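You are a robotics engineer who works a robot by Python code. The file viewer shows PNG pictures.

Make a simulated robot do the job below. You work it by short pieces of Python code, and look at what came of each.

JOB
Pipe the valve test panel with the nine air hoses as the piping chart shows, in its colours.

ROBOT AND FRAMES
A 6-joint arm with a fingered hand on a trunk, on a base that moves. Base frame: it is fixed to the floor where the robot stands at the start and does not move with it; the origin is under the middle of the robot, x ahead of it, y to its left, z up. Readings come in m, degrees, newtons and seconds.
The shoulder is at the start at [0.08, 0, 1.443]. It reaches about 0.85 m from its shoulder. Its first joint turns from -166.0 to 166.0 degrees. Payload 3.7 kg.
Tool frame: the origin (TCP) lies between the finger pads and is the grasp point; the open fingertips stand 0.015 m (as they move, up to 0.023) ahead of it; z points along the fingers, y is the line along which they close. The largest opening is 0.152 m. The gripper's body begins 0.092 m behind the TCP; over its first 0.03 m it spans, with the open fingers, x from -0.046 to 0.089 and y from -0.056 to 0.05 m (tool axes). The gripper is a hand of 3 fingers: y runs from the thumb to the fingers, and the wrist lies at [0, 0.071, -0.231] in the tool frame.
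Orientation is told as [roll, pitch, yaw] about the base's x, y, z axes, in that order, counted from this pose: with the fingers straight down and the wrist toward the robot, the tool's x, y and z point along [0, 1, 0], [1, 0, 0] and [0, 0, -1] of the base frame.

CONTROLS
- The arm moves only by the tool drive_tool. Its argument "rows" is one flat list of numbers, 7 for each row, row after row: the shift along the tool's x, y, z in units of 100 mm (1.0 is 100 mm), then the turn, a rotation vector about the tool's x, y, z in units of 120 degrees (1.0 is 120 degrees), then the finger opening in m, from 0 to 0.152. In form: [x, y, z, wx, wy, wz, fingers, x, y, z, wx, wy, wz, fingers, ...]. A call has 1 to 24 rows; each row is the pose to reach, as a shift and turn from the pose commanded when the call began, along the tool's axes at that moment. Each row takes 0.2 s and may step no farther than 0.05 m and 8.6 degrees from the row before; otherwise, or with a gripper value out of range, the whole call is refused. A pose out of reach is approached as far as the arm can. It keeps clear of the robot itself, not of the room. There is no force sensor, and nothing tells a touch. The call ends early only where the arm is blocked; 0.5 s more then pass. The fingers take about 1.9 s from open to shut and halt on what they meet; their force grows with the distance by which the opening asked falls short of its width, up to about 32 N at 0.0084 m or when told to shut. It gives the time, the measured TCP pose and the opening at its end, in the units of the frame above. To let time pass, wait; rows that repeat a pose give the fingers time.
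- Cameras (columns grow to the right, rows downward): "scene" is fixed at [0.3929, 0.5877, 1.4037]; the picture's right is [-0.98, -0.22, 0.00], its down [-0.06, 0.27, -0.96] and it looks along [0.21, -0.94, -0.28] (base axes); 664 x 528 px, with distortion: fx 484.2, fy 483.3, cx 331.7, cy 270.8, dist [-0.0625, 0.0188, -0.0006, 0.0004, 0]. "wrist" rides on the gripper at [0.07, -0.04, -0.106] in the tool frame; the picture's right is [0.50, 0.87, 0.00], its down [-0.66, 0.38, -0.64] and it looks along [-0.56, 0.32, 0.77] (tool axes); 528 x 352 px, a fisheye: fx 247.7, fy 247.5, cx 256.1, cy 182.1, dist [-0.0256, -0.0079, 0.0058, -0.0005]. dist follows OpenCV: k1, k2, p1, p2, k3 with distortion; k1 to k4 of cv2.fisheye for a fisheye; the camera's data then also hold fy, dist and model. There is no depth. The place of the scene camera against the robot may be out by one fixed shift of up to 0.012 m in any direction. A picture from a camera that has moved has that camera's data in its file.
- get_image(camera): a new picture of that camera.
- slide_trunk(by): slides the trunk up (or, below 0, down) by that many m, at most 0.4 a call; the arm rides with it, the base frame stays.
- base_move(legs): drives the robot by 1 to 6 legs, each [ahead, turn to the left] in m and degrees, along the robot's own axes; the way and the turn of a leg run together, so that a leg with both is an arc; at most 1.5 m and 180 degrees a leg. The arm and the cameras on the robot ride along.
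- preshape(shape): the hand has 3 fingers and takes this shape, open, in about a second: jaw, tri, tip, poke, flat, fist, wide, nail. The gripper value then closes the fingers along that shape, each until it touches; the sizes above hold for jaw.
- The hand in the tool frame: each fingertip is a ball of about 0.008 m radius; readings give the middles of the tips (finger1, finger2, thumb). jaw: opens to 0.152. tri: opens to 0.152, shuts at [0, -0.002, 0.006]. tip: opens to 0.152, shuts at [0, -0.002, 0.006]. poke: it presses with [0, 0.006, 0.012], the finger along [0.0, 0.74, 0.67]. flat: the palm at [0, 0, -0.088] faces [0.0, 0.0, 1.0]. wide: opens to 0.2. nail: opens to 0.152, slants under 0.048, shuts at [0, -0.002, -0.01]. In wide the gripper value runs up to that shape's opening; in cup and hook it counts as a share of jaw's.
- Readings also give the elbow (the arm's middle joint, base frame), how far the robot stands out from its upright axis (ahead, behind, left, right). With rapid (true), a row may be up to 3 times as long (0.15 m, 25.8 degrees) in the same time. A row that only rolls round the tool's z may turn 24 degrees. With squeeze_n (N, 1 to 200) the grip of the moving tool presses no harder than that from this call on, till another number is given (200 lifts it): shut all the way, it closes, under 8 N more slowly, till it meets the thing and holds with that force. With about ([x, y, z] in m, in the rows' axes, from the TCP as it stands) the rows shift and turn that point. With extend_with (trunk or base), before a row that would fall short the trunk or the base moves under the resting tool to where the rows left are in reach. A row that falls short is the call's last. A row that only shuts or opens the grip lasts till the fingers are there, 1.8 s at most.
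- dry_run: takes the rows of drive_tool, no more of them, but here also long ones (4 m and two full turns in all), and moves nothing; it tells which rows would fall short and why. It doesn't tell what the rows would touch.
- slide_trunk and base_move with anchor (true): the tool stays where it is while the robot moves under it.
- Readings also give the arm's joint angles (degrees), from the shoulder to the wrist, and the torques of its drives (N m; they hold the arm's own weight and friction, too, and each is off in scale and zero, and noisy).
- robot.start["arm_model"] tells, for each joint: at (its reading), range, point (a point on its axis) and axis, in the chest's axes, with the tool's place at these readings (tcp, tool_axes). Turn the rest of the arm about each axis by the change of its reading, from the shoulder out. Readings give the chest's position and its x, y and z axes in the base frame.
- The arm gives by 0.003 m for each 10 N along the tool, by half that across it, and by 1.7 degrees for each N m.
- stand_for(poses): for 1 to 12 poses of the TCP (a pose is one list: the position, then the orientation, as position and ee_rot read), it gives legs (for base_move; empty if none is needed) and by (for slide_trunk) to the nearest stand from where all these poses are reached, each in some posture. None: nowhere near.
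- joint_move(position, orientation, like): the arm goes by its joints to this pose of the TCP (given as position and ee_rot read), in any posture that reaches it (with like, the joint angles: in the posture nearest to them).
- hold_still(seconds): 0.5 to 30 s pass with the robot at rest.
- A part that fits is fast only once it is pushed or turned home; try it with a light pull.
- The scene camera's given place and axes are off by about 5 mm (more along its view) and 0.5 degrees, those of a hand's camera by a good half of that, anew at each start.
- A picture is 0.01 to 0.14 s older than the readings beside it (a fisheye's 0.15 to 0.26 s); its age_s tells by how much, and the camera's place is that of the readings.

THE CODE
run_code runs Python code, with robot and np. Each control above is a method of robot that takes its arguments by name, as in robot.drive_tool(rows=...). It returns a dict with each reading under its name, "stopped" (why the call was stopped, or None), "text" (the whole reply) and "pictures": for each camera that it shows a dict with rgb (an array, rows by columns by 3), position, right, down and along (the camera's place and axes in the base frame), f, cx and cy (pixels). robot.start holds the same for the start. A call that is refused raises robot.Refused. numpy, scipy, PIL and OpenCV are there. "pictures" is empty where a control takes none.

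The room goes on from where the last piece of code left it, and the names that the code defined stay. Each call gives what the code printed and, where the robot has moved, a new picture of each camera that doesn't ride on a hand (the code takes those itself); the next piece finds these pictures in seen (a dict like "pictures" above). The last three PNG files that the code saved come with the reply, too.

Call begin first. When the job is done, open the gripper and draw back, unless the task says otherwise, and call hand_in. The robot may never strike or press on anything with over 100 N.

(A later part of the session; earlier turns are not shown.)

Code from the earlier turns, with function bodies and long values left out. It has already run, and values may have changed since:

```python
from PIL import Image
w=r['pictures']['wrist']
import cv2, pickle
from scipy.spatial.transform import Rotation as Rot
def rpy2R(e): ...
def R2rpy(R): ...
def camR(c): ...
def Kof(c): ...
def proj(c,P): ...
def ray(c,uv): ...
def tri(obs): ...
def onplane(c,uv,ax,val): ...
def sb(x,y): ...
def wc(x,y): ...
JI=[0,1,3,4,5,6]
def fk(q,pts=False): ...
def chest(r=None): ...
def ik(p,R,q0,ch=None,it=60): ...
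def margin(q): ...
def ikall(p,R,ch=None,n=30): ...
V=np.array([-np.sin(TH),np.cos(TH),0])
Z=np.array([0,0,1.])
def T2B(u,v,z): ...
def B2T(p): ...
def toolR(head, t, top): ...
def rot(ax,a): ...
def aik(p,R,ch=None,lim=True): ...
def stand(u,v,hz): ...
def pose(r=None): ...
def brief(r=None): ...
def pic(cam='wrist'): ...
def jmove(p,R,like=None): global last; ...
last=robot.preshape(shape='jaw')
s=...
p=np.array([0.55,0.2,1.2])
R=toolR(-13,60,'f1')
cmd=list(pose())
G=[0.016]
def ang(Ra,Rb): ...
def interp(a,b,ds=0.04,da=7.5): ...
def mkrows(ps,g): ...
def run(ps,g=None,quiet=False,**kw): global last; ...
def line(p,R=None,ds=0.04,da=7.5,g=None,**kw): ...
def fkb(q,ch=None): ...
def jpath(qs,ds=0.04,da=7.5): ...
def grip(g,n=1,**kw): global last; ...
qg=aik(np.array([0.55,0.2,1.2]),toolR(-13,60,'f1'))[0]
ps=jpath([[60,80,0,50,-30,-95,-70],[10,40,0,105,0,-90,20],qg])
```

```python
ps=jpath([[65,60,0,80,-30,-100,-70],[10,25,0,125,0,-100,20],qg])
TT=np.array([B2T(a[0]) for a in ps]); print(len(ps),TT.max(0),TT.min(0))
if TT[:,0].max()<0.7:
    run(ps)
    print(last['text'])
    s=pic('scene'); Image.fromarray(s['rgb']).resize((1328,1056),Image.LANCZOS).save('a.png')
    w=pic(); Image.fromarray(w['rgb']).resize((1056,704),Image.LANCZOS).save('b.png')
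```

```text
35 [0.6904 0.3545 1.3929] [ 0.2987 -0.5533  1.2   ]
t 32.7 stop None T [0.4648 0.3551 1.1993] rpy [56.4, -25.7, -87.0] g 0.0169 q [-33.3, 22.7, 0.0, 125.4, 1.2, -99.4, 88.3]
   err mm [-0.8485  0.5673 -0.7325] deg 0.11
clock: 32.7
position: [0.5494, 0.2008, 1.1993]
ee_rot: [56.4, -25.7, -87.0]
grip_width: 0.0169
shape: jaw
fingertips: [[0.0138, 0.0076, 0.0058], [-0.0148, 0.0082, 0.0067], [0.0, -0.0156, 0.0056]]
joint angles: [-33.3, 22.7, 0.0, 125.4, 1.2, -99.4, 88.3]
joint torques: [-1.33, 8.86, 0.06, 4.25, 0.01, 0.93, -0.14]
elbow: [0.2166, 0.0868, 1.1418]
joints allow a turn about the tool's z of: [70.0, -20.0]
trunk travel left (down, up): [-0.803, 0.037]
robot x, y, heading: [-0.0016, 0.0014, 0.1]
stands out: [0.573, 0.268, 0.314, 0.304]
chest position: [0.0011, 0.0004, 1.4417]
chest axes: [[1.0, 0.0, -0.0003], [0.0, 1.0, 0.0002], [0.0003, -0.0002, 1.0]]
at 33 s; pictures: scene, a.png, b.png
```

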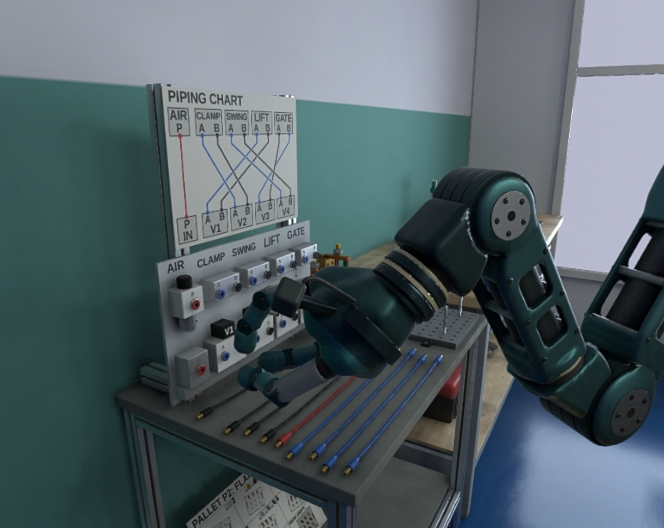

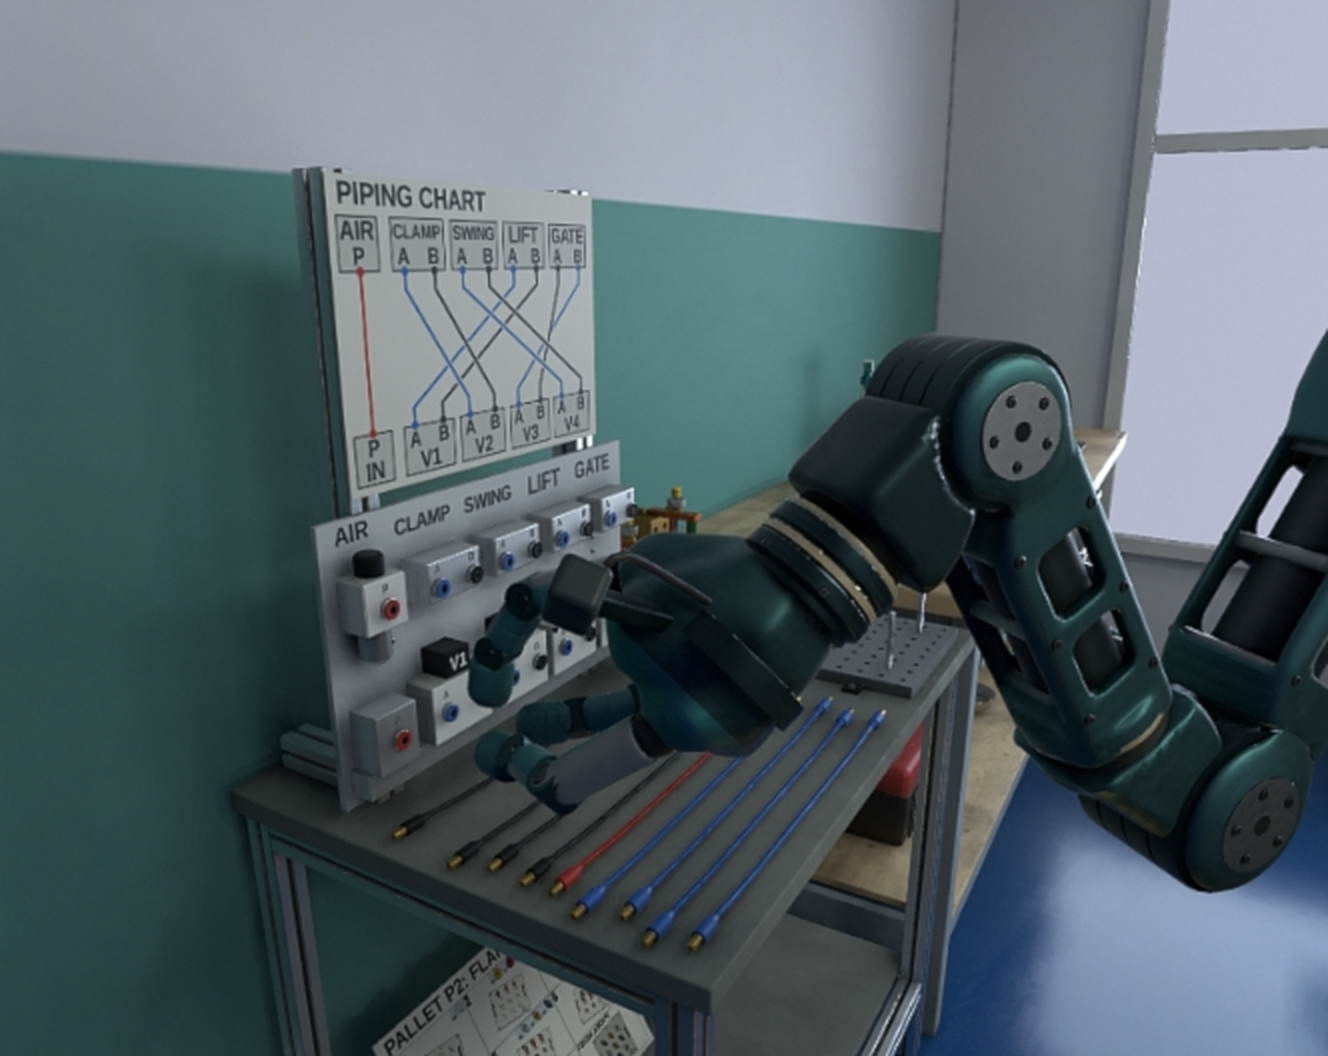

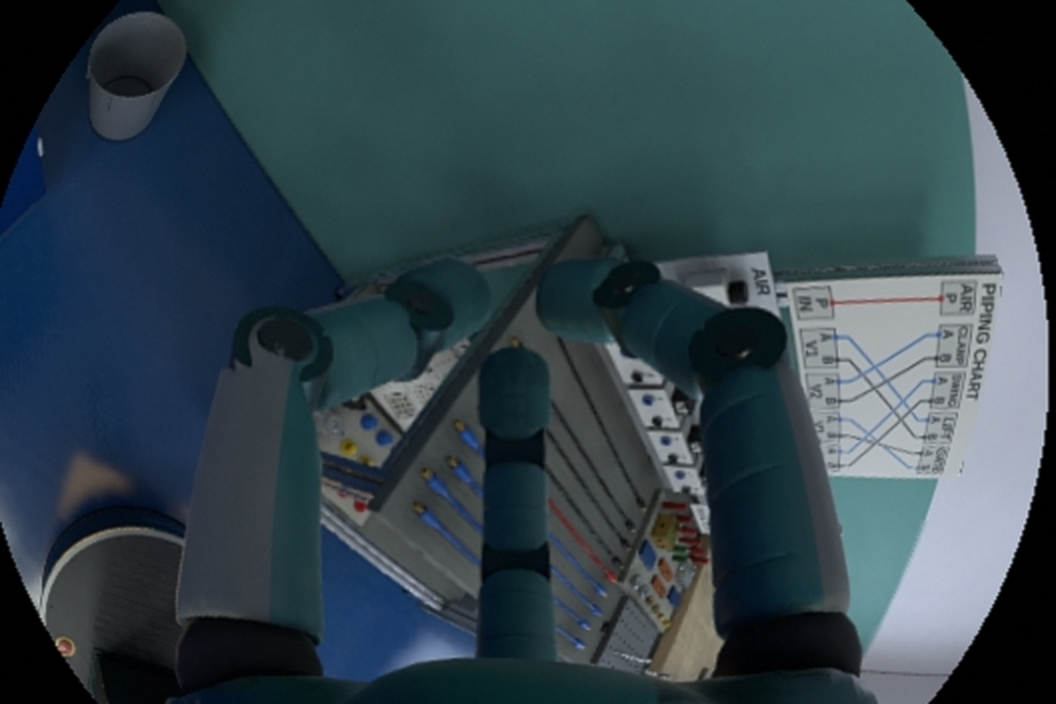

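```python
def crop(c,x0,y0,x1,y1,k,fn=None,gain=1.0,marks=()):
    a=np.clip((c['rgb'].astype(float)/255)**(1/gain)*255,0,255).astype(np.uint8)
    im=Image.fromarray(a).crop((x0,y0,x1,y1)).resize(((x1-x0)*k,(y1-y0)*k),Image.BICUBIC)
    if len(marks):
        from PIL import ImageDraw
        d=ImageDraw.Draw(im)
        for m in marks:
            x=(m[0]+0.5-x0)*k; y=(m[1]+0.5-y0)*k; col=m[2] if len(m)>2 else 'yellow'
            d.line([x-4,y,x+4,y],fill=col); d.line([x,y-4,x,y+4],fill=col)
    if fn: im.save(fn)
    return im
p,R=pose()
tips=[p+R@np.array(t) for t in last['fingertips']]
crop(s,220,260,360,420,8,'a.png',1.8,proj(s,tips))
crop(w,90,100,440,260,4,'b.png',1.8,proj(w,tips))
for nm,a,b in [('th pip',(540,775),(283,340)),('f1 pip',(521,597),(740,346)),('f1 dip',(489,656),(622,289))]:
    P,e=tri([(s,wc(*a)),(w,wc(*b))]); print(nm,R.T@(P-p),e)
print(R.T@(np.array(w['position'])-p), R.T@camR(w))
```

```text
th pip [ 0.0075 -0.0515 -0.0401] [2.22, 5.05]
f1 pip [ 0.0425  0.0264 -0.0324] [1.72, 3.7]
f1 dip [0.0262 0.0166 0.0022] [0.44, 0.78]
[ 0.0687 -0.0401 -0.1064] [[ 0.4994 -0.6654 -0.5548]
 [ 0.8664  0.3827  0.3207]
 [-0.0011 -0.6409  0.7677]]
at 33 s; pictures: a.png, b.png
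```

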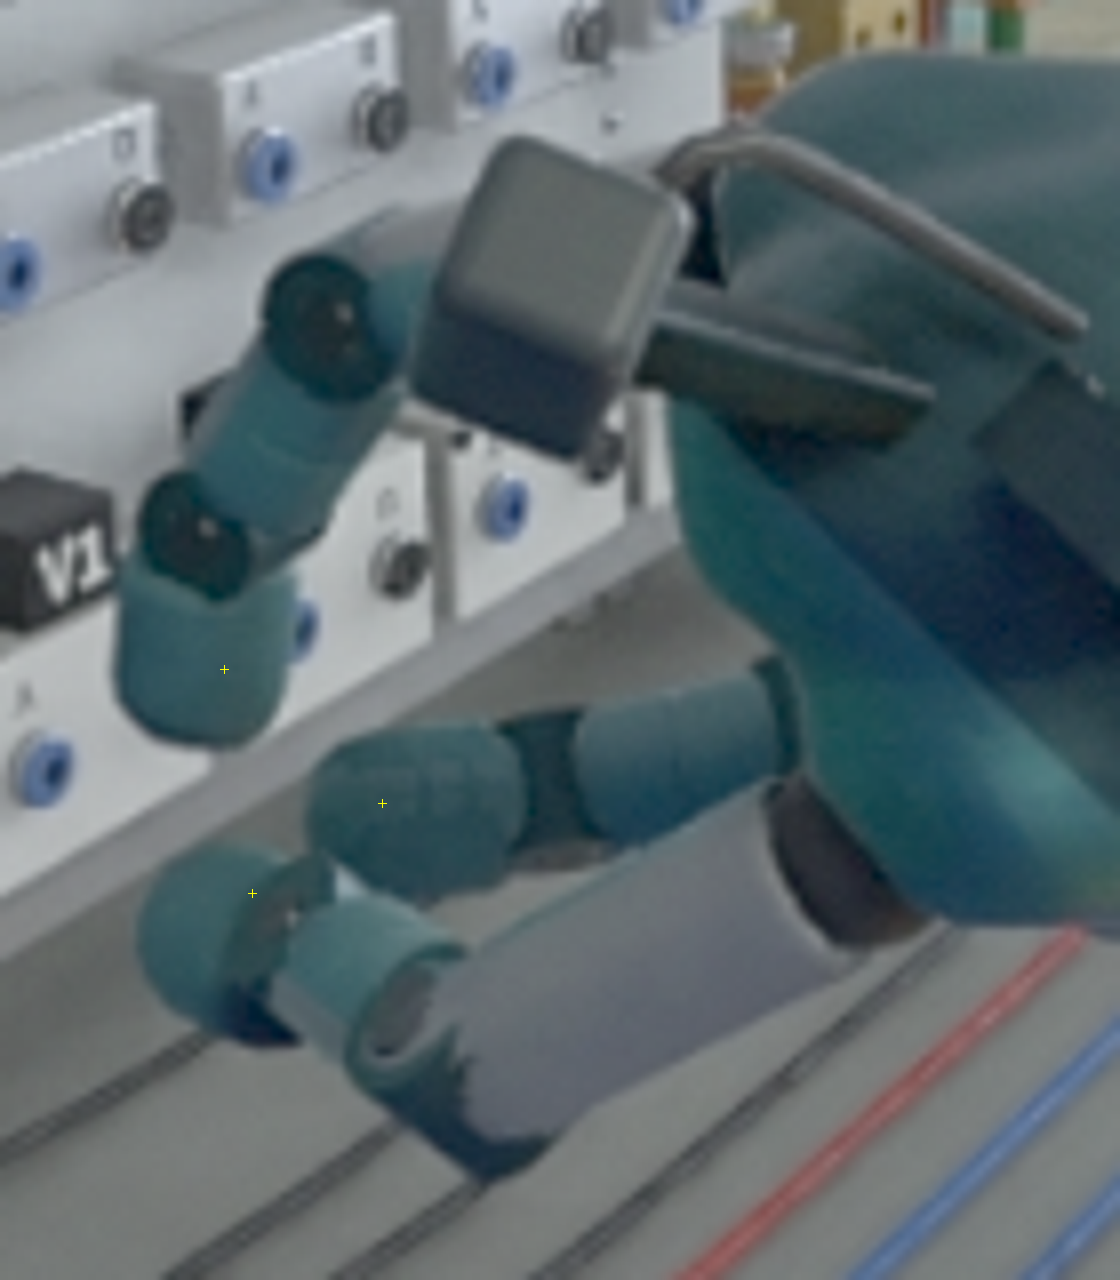

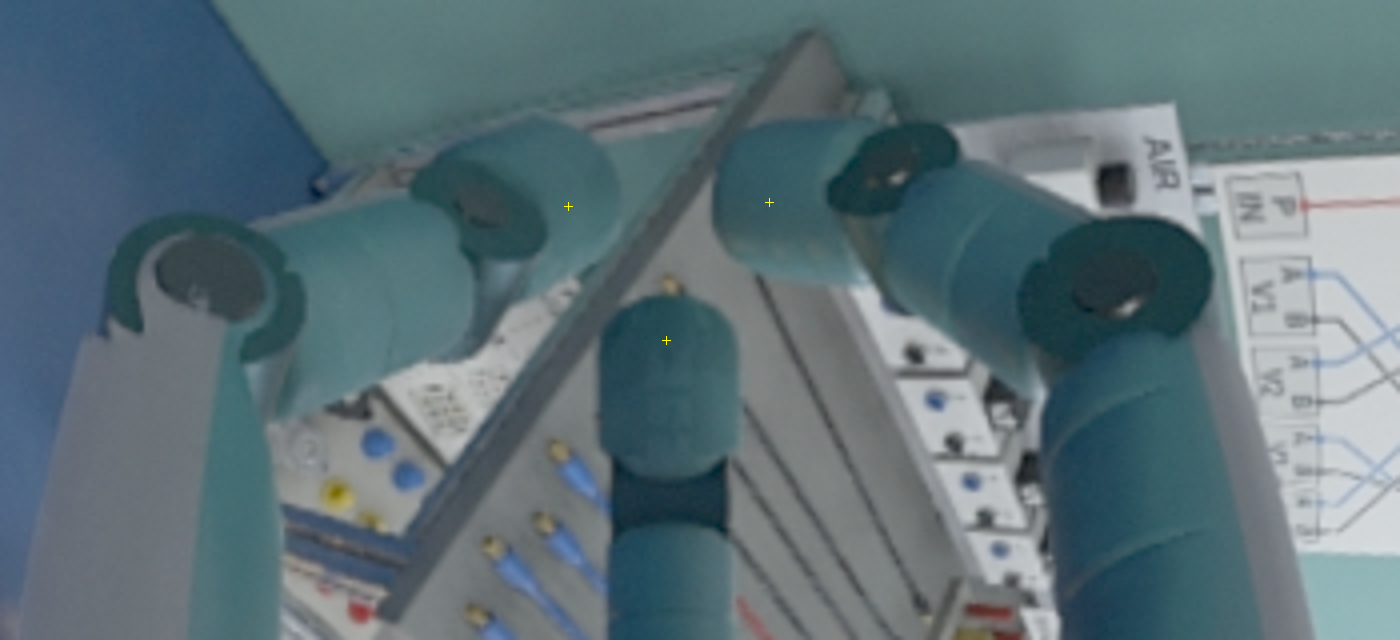

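```python
def base(legs,**kw):
    global last
    last=robot.base_move(legs=legs,**kw); cmd[0],cmd[1]=pose(); 
    b=last['robot x, y, heading']; print('base T',B2T([b[0],b[1],0]),b[2],last['stopped']); brief()
def trunk(by,**kw):
    global last
    last=robot.slide_trunk(by=float(by),**kw); cmd[0],cmd[1]=pose(); print('chest',last['chest position'],last['stopped']); brief()
tg=T2B(0.05,-0.15,0); h=np.degrees(np.arctan2(tg[1],tg[0])); d=np.linalg.norm(tg)
print(h,d)
base([[0,h],[d,0],[0,-17.3-h]])
b=last['robot x, y, heading']
base([[0.145-B2T([b[0],b[1],0])[0],0]])
print(last['text'])
```

```text
-88.865051177078 0.15811388300841894
base T [ 0.0499 -0.1528  0.    ] -16.7 None
t 40.9 stop None T [0.5975 0.0557 1.2002] rpy [56.5, -25.7, -103.6] g 0.0169 q [-33.1, 22.8, 0.0, 125.3, 1.3, -99.4, 88.1]
base T [ 0.1446 -0.15    0.    ] -16.9 None
t 42.7 stop None T [0.6923 0.0568 1.2004] rpy [56.5, -25.7, -103.8] g 0.0169 q [-33.1, 22.8, 0.0, 125.3, 1.4, -99.4, 88.1]
clock: 42.7
position: [0.6779, -0.1517, 1.2004]
ee_rot: [56.5, -25.7, -103.8]
grip_width: 0.0169
shape: jaw
fingertips: [[0.0138, 0.0076, 0.0058], [-0.0148, 0.0082, 0.0067], [0.0, -0.0156, 0.0056]]
joint angles: [-33.1, 22.8, 0.0, 125.3, 1.4, -99.4, 88.1]
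joint torques: [-2.09, 9.22, 0.03, 4.11, -0.13, 0.9, -0.09]
elbow: [0.3276, -0.163, 1.1429]
trunk travel left (down, up): [-0.803, 0.037]
robot x, y, heading: [0.0935, -0.1862, -16.9]
stands out: [0.573, 0.268, 0.313, 0.304]
chest position: [0.092, -0.1852, 1.4426]
chest axes: [[0.9575, -0.2883, 0.0011], [0.2883, 0.9575, -0.0001], [-0.0011, 0.0004, 1.0]]
at 43 s; pictures: scene
```

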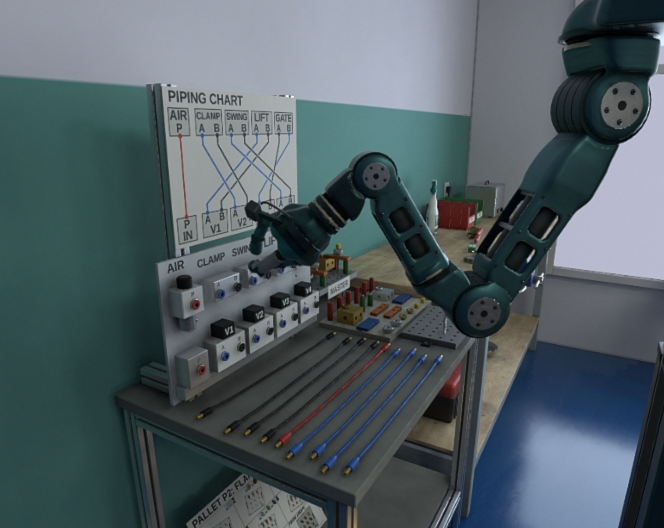

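```python
HD=-17.3
def checkpath(ps,q=None,verbose=False):
    q=np.array(last['joint angles']) if q is None else q; mm=999; qs=[]
    for p,R in ps:
        s=aik(p,R,lim=False)
        if not s: return -999,None
        q1=min(s,key=lambda a:np.abs((a-q+180)%360-180).sum()); q=q+((q1-q+180)%360-180); qs.append(q)
        mm=min(mm,margin(q),q[3]-18)
    return mm,np.array(qs)
def goto(p,R=None,ds=0.04,da=7.5,g=None,mmin=1,**kw):
    R=cmd[1] if R is None else R
    ps=interp(cmd,(np.array(p,float),R),ds,da); m,qs=checkpath(ps)
    if m<mmin:
        print('path margin',m,None if qs is None else qs[:,JI].round(0)); raise RuntimeError('bad path')
    return run(ps,g,**kw)
views=[]
def snap(tag='',scene=False):
    w=pic(); w['tcp']=pose(); w['tag']=tag; w['tips']=np.array(last['fingertips']); views.append(w); return w
def sheet(ws,fn,cols=3,gain=1.4,k=1):
    H,W=ws[0]['rgb'].shape[:2]; rows=(len(ws)+cols-1)//cols
    im=Image.new('RGB',(cols*W*k,rows*H*k))
    for i,c in enumerate(ws): im.paste(crop(c,0,0,W,H,k,None,gain),((i%cols)*W*k,(i//cols)*H*k))
    im.save(fn)
goto(T2B(0.66,0.05,1.12),toolR(HD,60,'f1'),g=0.152)
grip(0.152); snap('f1')
for u,v,z,t in [(0.70,0.0,1.0,65),(0.70,-0.15,1.0,65),(0.70,-0.15,1.12,65),(0.70,-0.30,1.12,65),(0.70,-0.30,1.0,65)]:
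    goto(T2B(u,v,z),toolR(HD,t,'f1')); snap('f1')
sheet(views,'a.png')
```

```text
t 43.8 stop None T [0.6624 0.0473 1.1195] rpy [56.6, -25.7, -91.0] g 0.0975 q [-27.6, 6.8, 0.0, 127.2, 14.9, -87.0, 74.7]
   err mm [ 2.3944 -2.6798 -0.5   ] deg 0.42
t 46.0 stop None T [ 0.7    -0.0015  0.999 ] rpy [61.6, -26.5, -93.6] g 0.1519 q [-16.4, -0.4, 0.0, 104.1, 26.2, -58.0, 52.0]
   err mm [ 0.0145 -1.5012 -1.    ] deg 0.46
t 47.5 stop None T [ 0.7013 -0.1496  0.999 ] rpy [61.8, -27.1, -93.5] g 0.1519 q [13.0, -1.3, 0.0, 105.1, 43.5, -74.6, 26.3]
   err mm [ 1.3185  0.3861 -1.    ] deg 0.22
t 48.5 stop None T [ 0.7024 -0.1514  1.1201] rpy [61.7, -27.1, -93.5] g 0.1519 q [12.8, 5.6, 0.0, 124.9, 41.5, -94.3, 44.5]
   err mm [ 2.3906 -1.3747  0.1   ] deg 0.18
t 49.9 stop None T [ 0.7011 -0.3001  1.12  ] rpy [61.8, -27.1, -93.5] g 0.1519 q [37.5, 15.0, 0.0, 111.4, 54.3, -106.0, 28.2]
   err mm [ 1.0573 -0.0994  0.    ] deg 0.22
t 51.0 stop None T [ 0.7013 -0.3021  0.9988] rpy [61.9, -27.0, -93.5] g 0.1519 q [37.6, 9.4, 0.0, 91.7, 51.5, -90.7, 7.9]
   err mm [ 1.2701 -2.1279 -1.2   ] deg 0.26
at 51 s; pictures: scene, a.png
```

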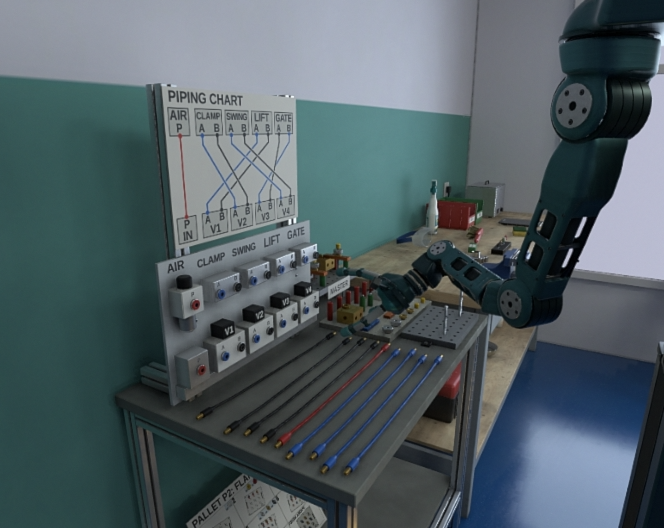

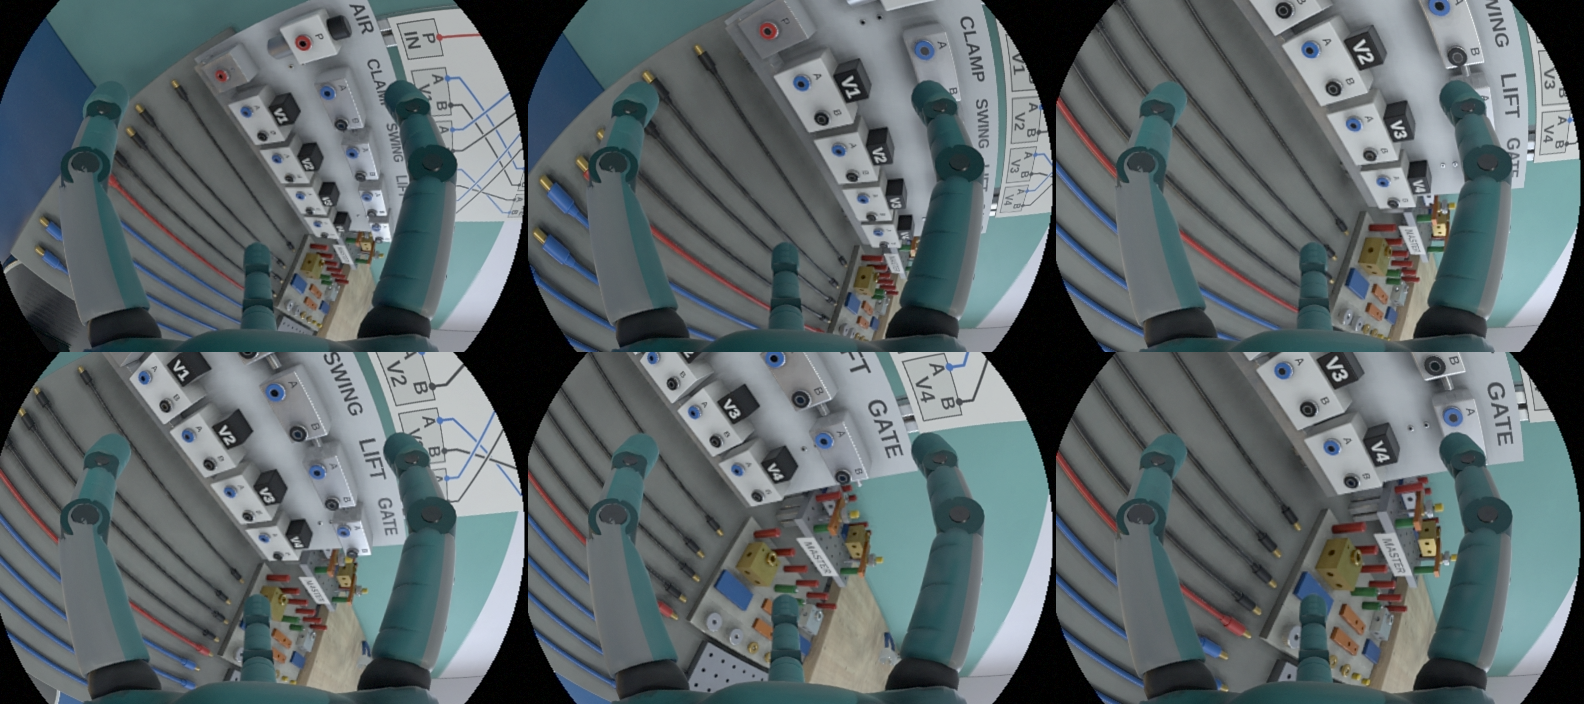

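```python
def jgoto(p,R,g=None,via=(),zmin=None,umax=0.76,**kw):
    q=np.array(last['joint angles']); s=aik(p,R)
    if not s: raise RuntimeError('no ik')
    qg=min(s,key=lambda a:np.abs(a-q).sum())
    ps=jpath(list(via)+[qg]); ps[-1]=(np.array(p,float),R) if np.linalg.norm(ps[-1][0]-p)<0.008 else ps[-1]
    TT=np.array([B2T(a[0]) for a in ps])
    zmin=min(B2T(p)[2],cmd[0][2])-0.03 if zmin is None else zmin
    if TT[:,0].max()>umax or TT[:,2].min()<zmin:
        print(TT.max(0),TT.min(0)); raise RuntimeError('jpath out of bounds')
    return run(ps,g,**kw)
goto(T2B(0.66,-0.15,1.12),toolR(HD,65,'f1'))
jgoto(T2B(0.68,-0.15,1.12),toolR(HD,60,'f2'))
n0=len(views)
for u,v,z,t in [(0.70,-0.15,1.22,65),(0.72,-0.28,1.12,55),(0.74,-0.28,1.0,50),(0.74,-0.14,1.0,50),(0.74,0.0,1.0,55),(0.72,0.0,1.12,65)]:
    goto(T2B(u,v,z),toolR(HD,t,'f2')); snap('f2')
sheet(views[n0:],'a.png')
```

```text
t 52.5 stop None T [ 0.6615 -0.152   1.1196] rpy [61.6, -27.0, -93.6] g 0.1519 q [15.1, -0.5, 0.0, 132.3, 43.1, -96.5, 44.2]
   err mm [ 1.5145 -1.9566 -0.4   ] deg 0.12
t 56.3 stop None T [ 0.6796 -0.1492  1.1188] rpy [-56.2, -25.2, 57.0] g 0.1519 q [-11.8, 5.9, 0.0, 128.8, -41.7, -101.4, -50.7]
   err mm [-0.4015  0.848  -1.2   ] deg 0.65
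t 57.3 stop None T [ 0.7019 -0.1524  1.2203] rpy [-61.2, -26.8, 58.9] g 0.1519 q [-11.2, 18.7, 0.0, 135.2, -44.9, -111.6, -61.6]
   err mm [ 1.8647 -2.3765  0.3   ] deg 0.49
t 58.9 stop None T [ 0.7233 -0.2817  1.1201] rpy [-51.2, -24.2, 54.9] g 0.1519 q [12.8, 15.3, 0.0, 119.1, -26.6, -95.2, -67.5]
   err mm [ 3.2783 -1.6572  0.1   ] deg 0.48
t 60.1 stop None T [ 0.7415 -0.2815  0.9985] rpy [-46.0, -22.5, 52.6] g 0.1519 q [11.6, 12.9, 0.0, 97.0, -28.9, -78.3, -58.1]
   err mm [ 1.4672 -1.5431 -1.5   ] deg 0.24
t 61.4 stop None T [ 0.7413 -0.1419  0.9974] rpy [-45.9, -22.3, 52.5] g 0.1519 q [-10.3, 13.0, 0.0, 96.7, -38.4, -89.8, -40.7]
   err mm [ 1.3245 -1.8667 -2.6   ] deg 0.27
t 62.8 stop None T [ 0.74   -0.0006  0.9996] rpy [-51.1, -24.3, 54.6] g 0.1519 q [-30.6, 18.7, 0.0, 85.5, -45.1, -94.6, -19.7]
   err mm [ 0.0439 -0.5546 -0.4   ] deg 0.24
t 64.2 stop None T [ 0.7213 -0.0003  1.1197] rpy [-61.7, -27.2, 58.9] g 0.1519 q [-34.3, 17.2, 0.0, 108.1, -52.9, -104.0, -28.5]
   err mm [ 1.3244 -0.3103 -0.3   ] deg 0.27
at 64 s; pictures: scene, a.png
```

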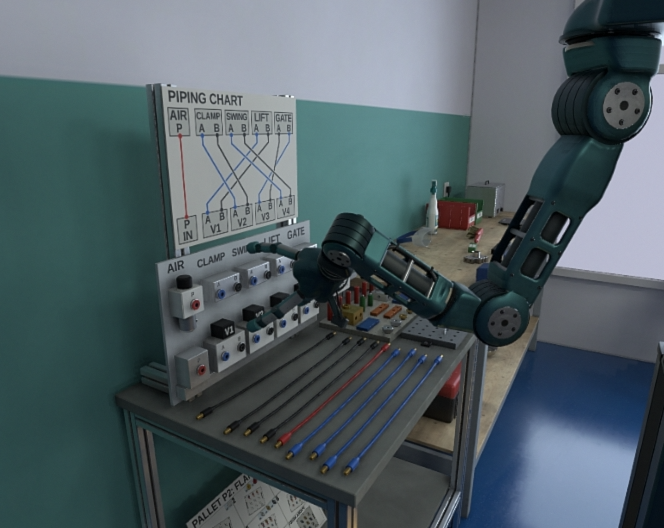

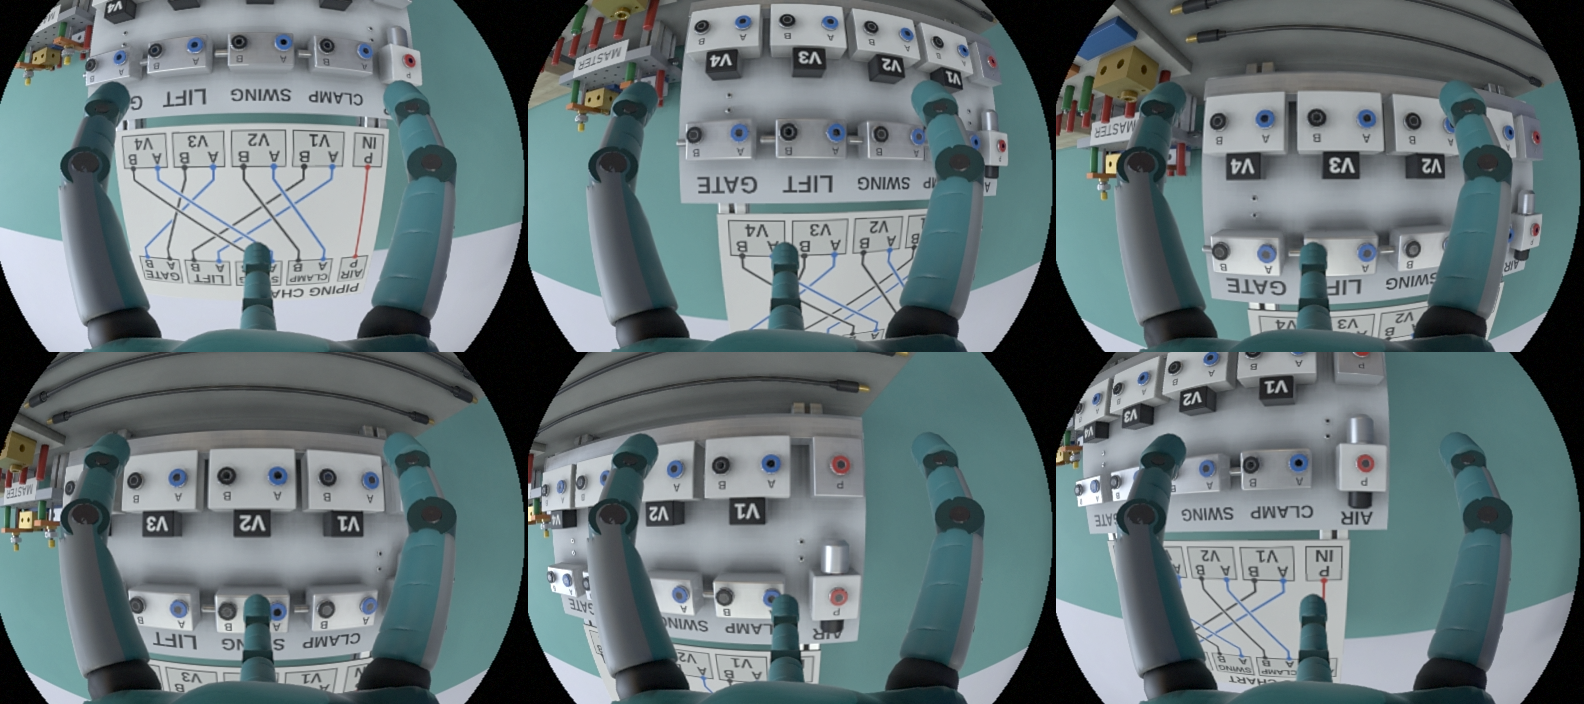

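```python
crop(views[6],100,110,410,310,4,None,1.2).rotate(180).save('a.png')
def sh(i,x,y,n0=6): 
    k=i-n0; return (views[i],(x-(k%3)*528,y-(k//3)*352))
rough={
'V4B':[sh(7,701,27),sh(8,1217,121),sh(5,1351,481,0)],
'V4A':[sh(7,744,23),sh(8,1265,118),sh(5,1331,447,0)],
'V3B':[sh(7,786,20),sh(8,1316,118),sh(9,134,481),sh(5,1308,410,0)],
'V3A':[sh(7,832,21),sh(8,1368,118),sh(9,178,477),sh(5,1282,371,0)],
'V2B':[sh(7,871,27),sh(8,1412,121),sh(9,227,476),sh(2,1332,89,0)],
'V2A':[sh(7,908,34),sh(9,280,475),sh(10,676,468),sh(2,1310,49,0)],
'V1B':[sh(7,937,42),sh(9,328,478),sh(10,720,466),sh(1,821,119,0)],
'V1A':[sh(7,963,50),sh(9,372,481),sh(10,772,463),sh(1,800,82,0)],
'IN':[sh(7,992,62),sh(10,840,464),sh(1,768,31,0)],
'GATEB':[sh(7,693,135),sh(8,1220,251),sh(4,842,478,0)],
'GATEA':[sh(7,740,132),sh(8,1266,253),sh(4,823,440,0)],
'LIFTB':[sh(7,788,131),sh(9,137,607),sh(4,800,400,0)],
'LIFTA':[sh(7,837,132),sh(9,178,609),sh(8,1366,253),sh(3,318,472,0)],
'SWINGB':[sh(7,881,134),sh(9,226,611),sh(3,297,434,0)],
'SWINGA':[sh(9,277,611),sh(11,1207,468),sh(3,274,392,0)],
'CLAMPB':[sh(9,326,609),sh(11,1250,465),sh(0,341,124,0)],
'CLAMPA':[sh(9,370,606),sh(11,1299,463),sh(0,327,91,0)],
'AIR':[sh(11,1365,463),sh(10,838,596),sh(0,302,43,0)]}
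PORT={}
for k,o in rough.items():
    P,e=tri(o); PORT[k]=P; print(k,B2T(P),e)
crop(views[5],200,0,440,160,5,'b.png',1.3)
crop(views[1],100,0,340,160,5,'c.png',1.3)
```

```text
V4B [ 0.8733 -0.3913  0.9323] [1.35, 1.8, 2.88]
V4A [ 0.8715 -0.3334  0.9329] [2.05, 1.07, 2.91]
V3B [ 0.8538 -0.2777  0.9422] [2.24, 3.07, 3.42, 3.7]
V3A [ 0.8525 -0.2237  0.9416] [1.38, 3.53, 3.41, 2.17]
V2B [ 0.8597 -0.1716  0.9407] [0.52, 3.98, 3.37, 0.83]
V2A [ 0.8558 -0.1179  0.9443] [1.05, 0.46, 1.06, 1.93]
V1B [ 0.8574 -0.0667  0.9436] [1.19, 1.56, 2.61, 2.42]
V1A [ 0.8584 -0.0127  0.9426] [1.5, 2.02, 1.86, 1.95]
IN [0.8573 0.0573 0.9427] [0.19, 1.36, 1.17]
GATEB [ 0.8624 -0.3853  1.0829] [2.39, 0.88, 1.47]
GATEA [ 0.8643 -0.3308  1.0819] [1.44, 0.87, 1.46]
LIFTB [ 0.8527 -0.2755  1.0856] [2.28, 1.18, 1.6]
LIFTA [ 0.8617 -0.2252  1.0858] [3.13, 2.6, 4.7, 4.98]
SWINGB [ 0.8594 -0.172   1.0867] [3.17, 1.56, 3.15]
SWINGA [ 0.8621 -0.1205  1.087 ] [1.04, 2.65, 2.47]
CLAMPB [ 0.8607 -0.0664  1.0856] [1.08, 2.68, 1.7]
CLAMPA [ 0.8603 -0.0121  1.0858] [1.21, 2.66, 1.66]
AIR [0.8619 0.0586 1.0843] [0.63, 1.51, 1.52]
at 64 s; pictures: a.png, b.png, c.png
```

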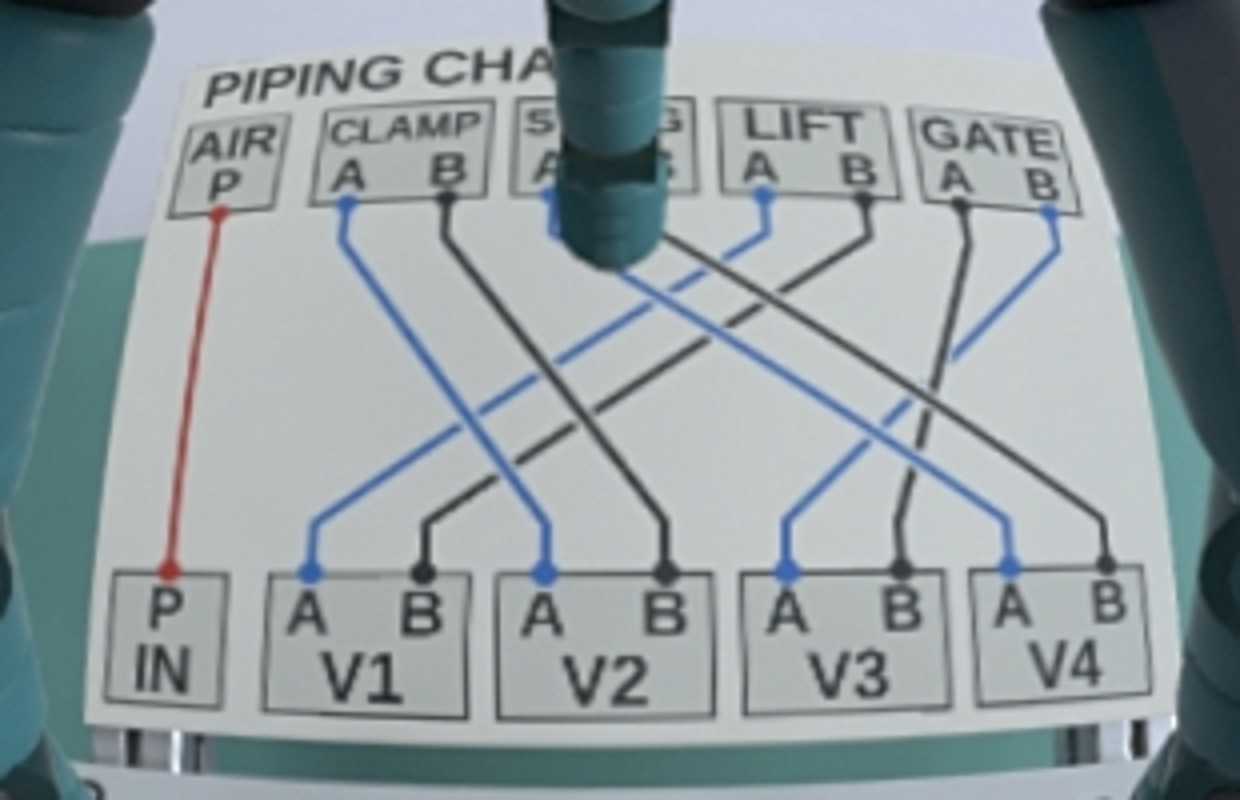

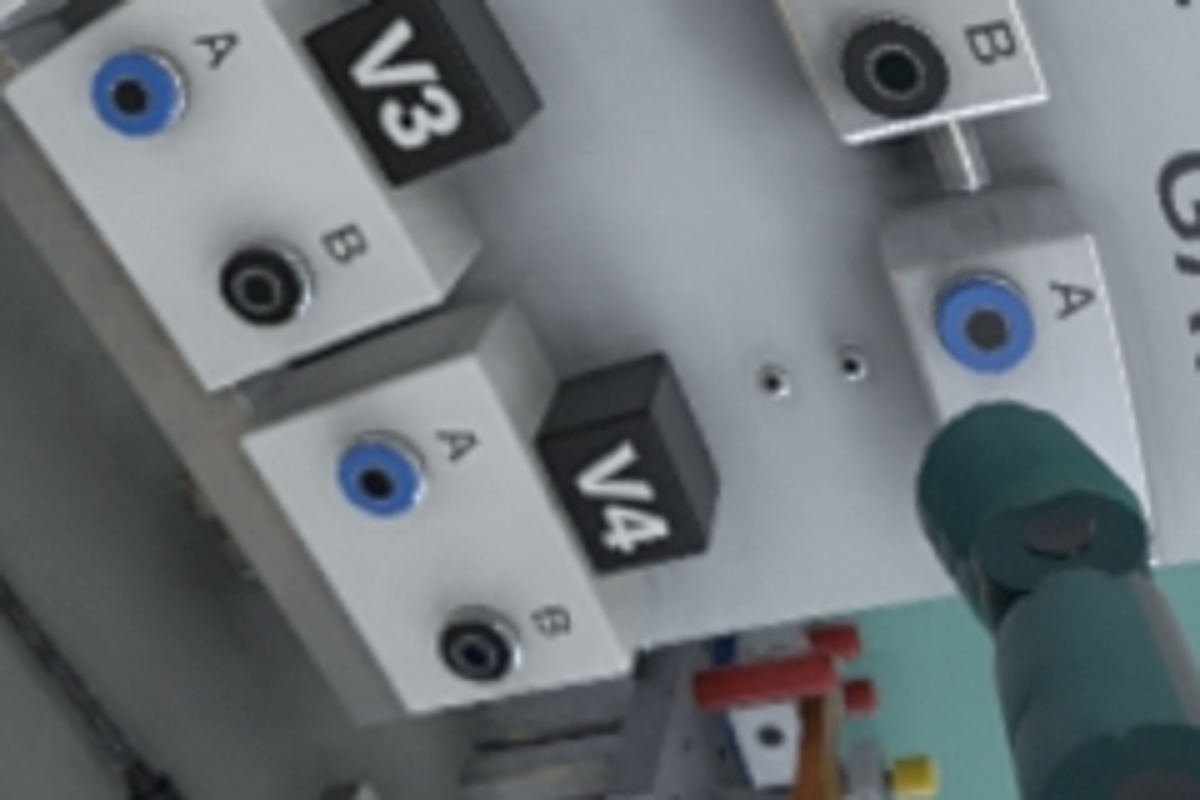

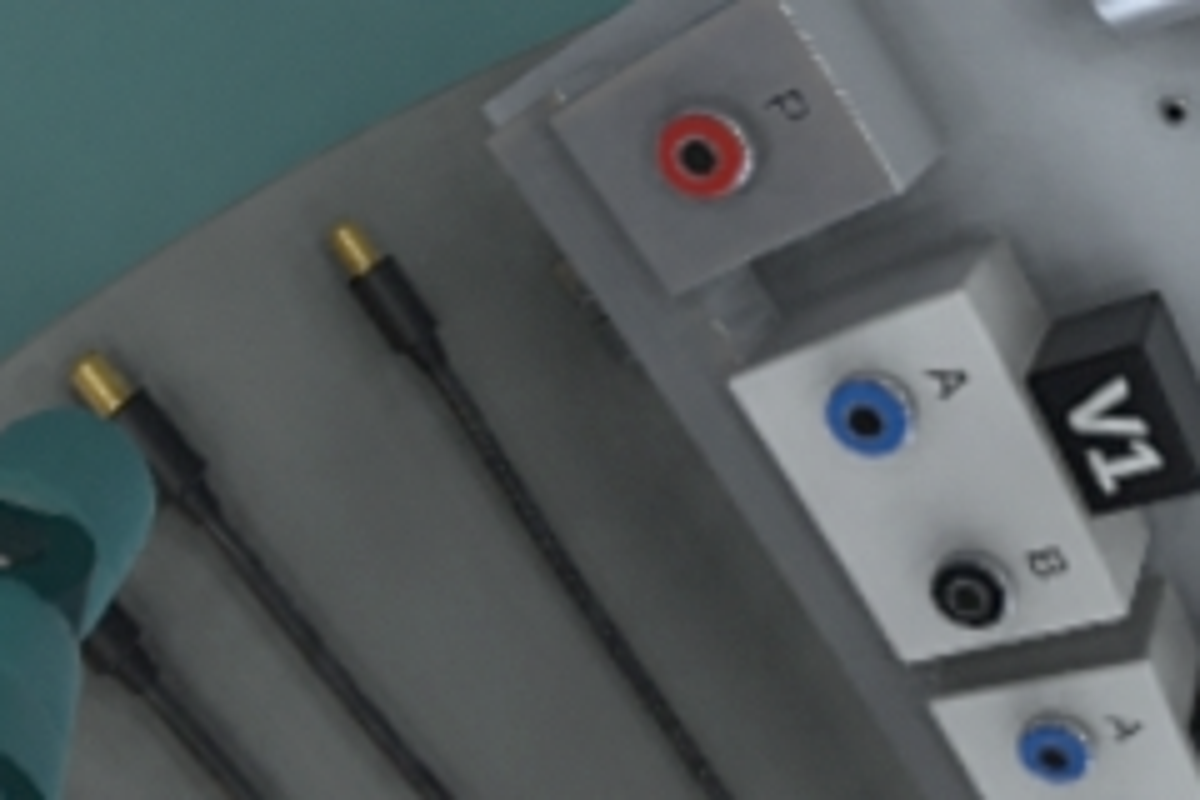

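```python
from scipy import ndimage as ndi
for w in views:
    p,R=w['tcp']; print(R.T@(w['position']-p), np.degrees(Rot.from_matrix(R.T@camR(w)).as_rotvec()),w['age_s'])
NAMES=list(PORT.keys())
lowN=['IN','V1A','V1B','V2A','V2B','V3A','V3B','V4A','V4B']; upN=['AIR','CLAMPA','CLAMPB','SWINGA','SWINGB','LIFTA','LIFTB','GATEA','GATEB']
for i in range(9):
    v=0.058 if i==0 else -0.0125-0.053*(i-1)
    PORT[lowN[i]]=T2B(0.859,v,0.942); PORT[upN[i]]=T2B(0.860,v,1.085)
def rect(c,P,half=0.016,st=0.0004,e1=None,e2=None):
    e1=-V if e1 is None else e1; e2=-Z if e2 is None else e2
    g=np.arange(-half,half+1e-9,st); a,b=np.meshgrid(g,g)
    uv=proj(c,P+a.reshape(-1,1)*e1+b.reshape(-1,1)*e2).astype(np.float32)
    return cv2.remap(c['rgb'],uv[:,0].reshape(a.shape),uv[:,1].reshape(a.shape),cv2.INTER_CUBIC)
tiles=[]
for w in views:
    tiles.append(np.hstack([rect(w,PORT[n]) for n in lowN+upN]))
Image.fromarray(np.vstack(tiles)).save('a.png')
```

```text
[ 0.0704 -0.0423 -0.1071] [-36.3564 -20.9845  57.4904] 0.233
[ 0.0703 -0.0405 -0.1053] [-36.2089 -20.8713  57.3188] 0.237
[ 0.0696 -0.0388 -0.1067] [-36.1984 -21.0345  57.4373] 0.257
[ 0.0689 -0.0397 -0.1049] [-36.3797 -20.9612  57.4782] 0.236
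[ 0.0677 -0.0399 -0.1057] [-36.2933 -20.9459  57.4717] 0.257
[ 0.07   -0.0409 -0.1066] [-36.2629 -20.9625  57.4871] 0.243
[ 0.071  -0.0412 -0.107 ] [-36.2488 -20.9481  57.4151] 0.242
[ 0.0702 -0.0413 -0.1066] [-36.3808 -21.1046  57.4314] 0.23
[ 0.0706 -0.0413 -0.1067] [-36.0998 -21.0183  57.3334] 0.233
[ 0.0697 -0.0408 -0.107 ] [-36.3687 -20.9689  57.4715] 0.253
[ 0.0688 -0.0416 -0.1059] [-36.1968 -20.9759  57.3604] 0.256
[ 0.0697 -0.0413 -0.1086] [-36.2517 -20.7533  57.4187] 0.227
at 64 s; pictures: a.png
```

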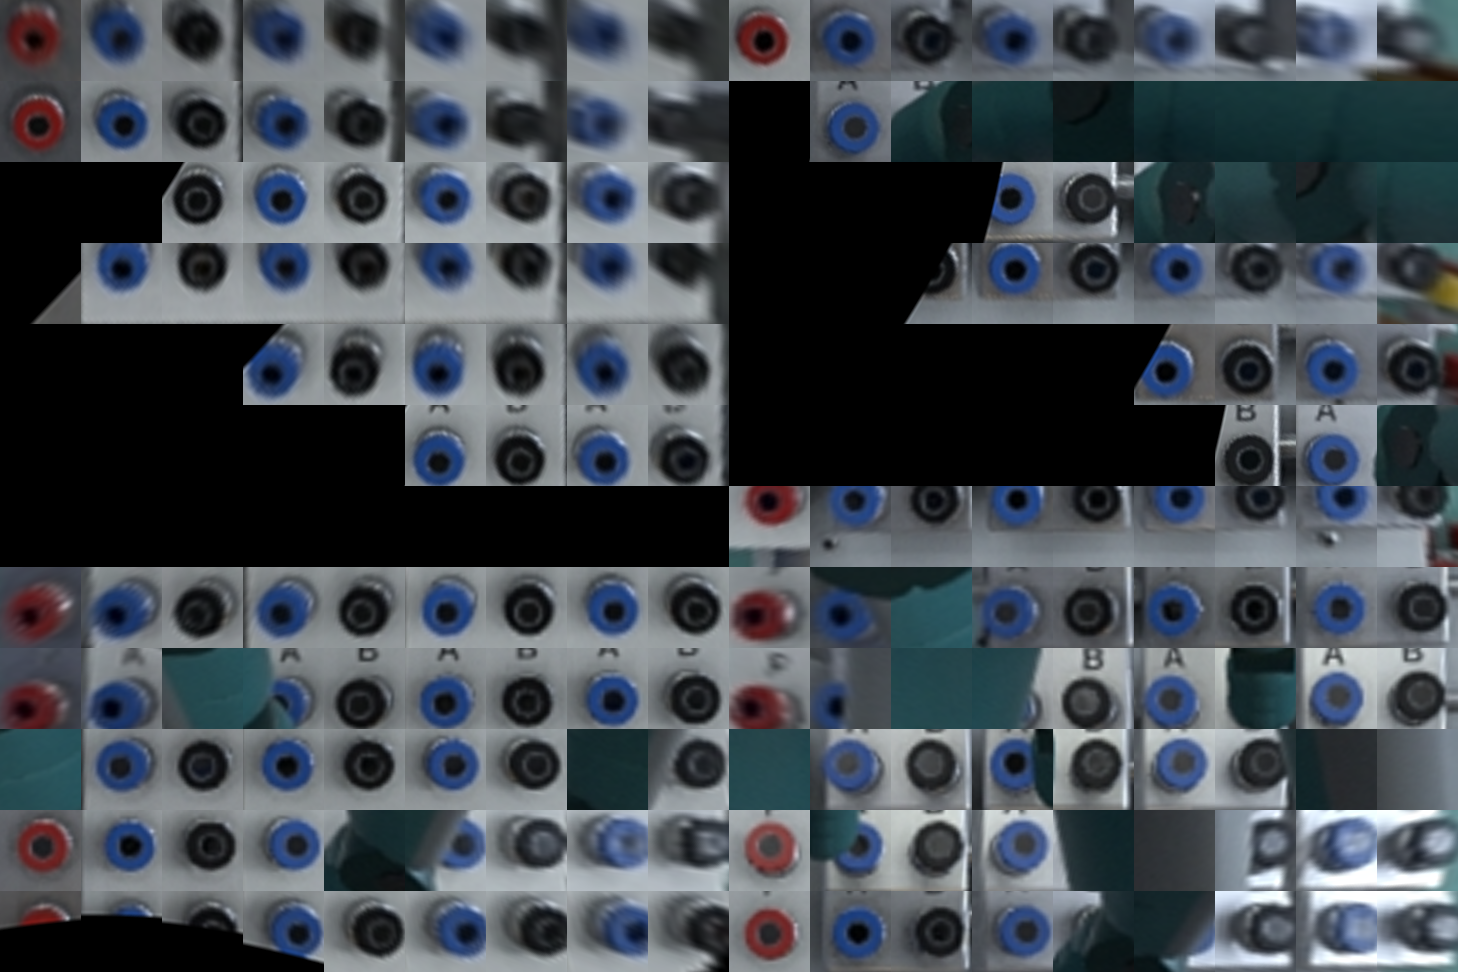

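```python
def hold(s=0.6):
    global last
    last=robot.hold_still(seconds=s); return last
def snap(tag='',wait=0.7):
    if wait: hold(wait)
    w=pic(); w['tcp']=pose(); w['cmd']=(cmd[0].copy(),cmd[1].copy()); w['q']=np.array(last['joint angles']); w['chest']=chest(); w['tag']=tag; w['tips']=np.array(last['fingertips']); views.append(w); return w
old=views; views=[]
snap('f2')
for u,v,z,t,h in [(0.76,0.02,1.04,60,0),(0.76,-0.05,0.97,45,0),(0.76,-0.12,1.10,55,0),(0.76,-0.17,0.97,45,10),(0.76,-0.25,1.08,50,-10),(0.76,-0.32,0.98,45,0),(0.74,-0.34,1.10,50,0),(0.68,-0.18,1.03,55,0)]:
    goto(T2B(u,v,z),toolR(HD+h,t,'f2'),quiet=True); snap('f2')
goto(T2B(0.68,-0.15,1.12),toolR(HD,60,'f2'),quiet=True)
jgoto(T2B(0.68,-0.15,1.12),toolR(HD,65,'f1'))
for u,v,z,t,h in [(0.72,-0.25,1.12,65,0),(0.74,-0.26,1.0,65,0),(0.74,-0.13,1.0,65,0),(0.74,-0.12,1.12,65,0),(0.74,0.02,1.12,60,0),(0.74,0.02,1.0,55,0),(0.72,0.10,1.04,60,-10)]:
    goto(T2B(u,v,z),toolR(HD+h,t,'f1'),quiet=True); snap('f1')
tiles=[]
for w in views:
    tiles.append(np.hstack([rect(w,PORT[n]) for n in lowN+upN]))
    p,R=w['tcp']; pf,Rf=fkb(w['q'],w['chest'])
    print(R.T@(w['position']-p), np.degrees(Rot.from_matrix(R.T@camR(w)).as_rotvec()).round(2),(B2T(p)-B2T(w['cmd'][0]))*1000,(B2T(p)-B2T(pf))*1000)
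Image.fromarray(np.vstack(tiles)).save('a.png')
```

```text
t 85.9 stop None T [ 0.682  -0.1513  1.1194] rpy [61.8, -27.0, -93.6] g 0.1519 q [14.1, 2.4, 0.0, 128.6, 42.5, -95.3, 44.2]
   err mm [ 1.9588 -1.3495 -0.6   ] deg 0.11
[ 0.0699 -0.0395 -0.1074] [-36.15 -20.84  57.44] [ 0.5606 -0.5482 -1.2   ] [ 0.6915 -0.4708 -0.0624]
[ 0.0693 -0.0416 -0.1068] [-36.28 -20.96  57.54] [ 0.2255 -1.2812 -2.    ] [-0.0777 -0.6535 -0.8726]
[ 0.0684 -0.0421 -0.1061] [-36.24 -20.94  57.35] [-0.431  -1.1366 -2.    ] [ 0.1501 -0.4483  0.161 ]
[ 0.0685 -0.0422 -0.1061] [-36.23 -21.03  57.49] [-0.6335 -0.4317 -1.9   ] [-1.0431 -0.2294 -0.7666]
[ 0.0682 -0.0397 -0.1058] [-36.26 -21.06  57.43] [-1.26   -1.2154 -0.9   ] [-1.5475 -1.1397 -1.1413]
[ 0.0698 -0.0418 -0.1073] [-36.32 -20.97  57.32] [ 1.6724  0.0968 -0.3   ] [ 0.5847 -0.6293  0.7268]
[ 0.0685 -0.0398 -0.1067] [-36.34 -20.89  57.41] [ 1.7249 -0.6899 -2.5   ] [ 0.2794 -0.8756 -0.9881]
[ 0.0684 -0.0419 -0.1059] [-36.12 -20.91  57.39] [ 1.5668 -0.3749 -1.9   ] [-0.6364 -0.4419 -1.183 ]
[ 0.0685 -0.042  -0.1074] [-36.32 -20.89  57.34] [ 2.2637 -2.2571 -1.5   ] [ 0.1198 -0.3635 -2.2799]
[ 0.0691 -0.0402 -0.106 ] [-36.2  -20.94  57.5 ] [-0.5467 -1.2176 -0.5   ] [-0.3329 -0.1935  0.0236]
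[ 0.0696 -0.04   -0.107 ] [-36.29 -20.98  57.47] [ 0.8179 -1.6356 -0.5   ] [ 0.4368 -0.6092 -1.1445]
[ 0.0701 -0.039  -0.1059] [-36.37 -20.97  57.48] [ 0.2478 -2.3566 -0.9   ] [-0.3851 -0.6117 -0.8507]
[ 0.0696 -0.0399 -0.1054] [-36.22 -21.01  57.49] [ 0.5499 -1.8934 -1.1   ] [-0.2199 -0.3963  0.1234]
[ 0.0696 -0.0396 -0.106 ] [-36.32 -21.03  57.4 ] [ 0.0801 -1.1668 -0.7   ] [ 0.4094  0.0831 -1.1428]
[ 0.0701 -0.0395 -0.1062] [-36.2  -20.97  57.33] [ 0.246 -2.372 -2.4  ] [ 0.2272 -0.3376 -0.8242]
[ 0.0689 -0.0392 -0.1049] [-36.16 -20.97  57.6 ] [ 0.4926 -1.8012 -1.    ] [-0.5628  0.0235 -0.4917]
at 99 s; pictures: scene, a.png
```

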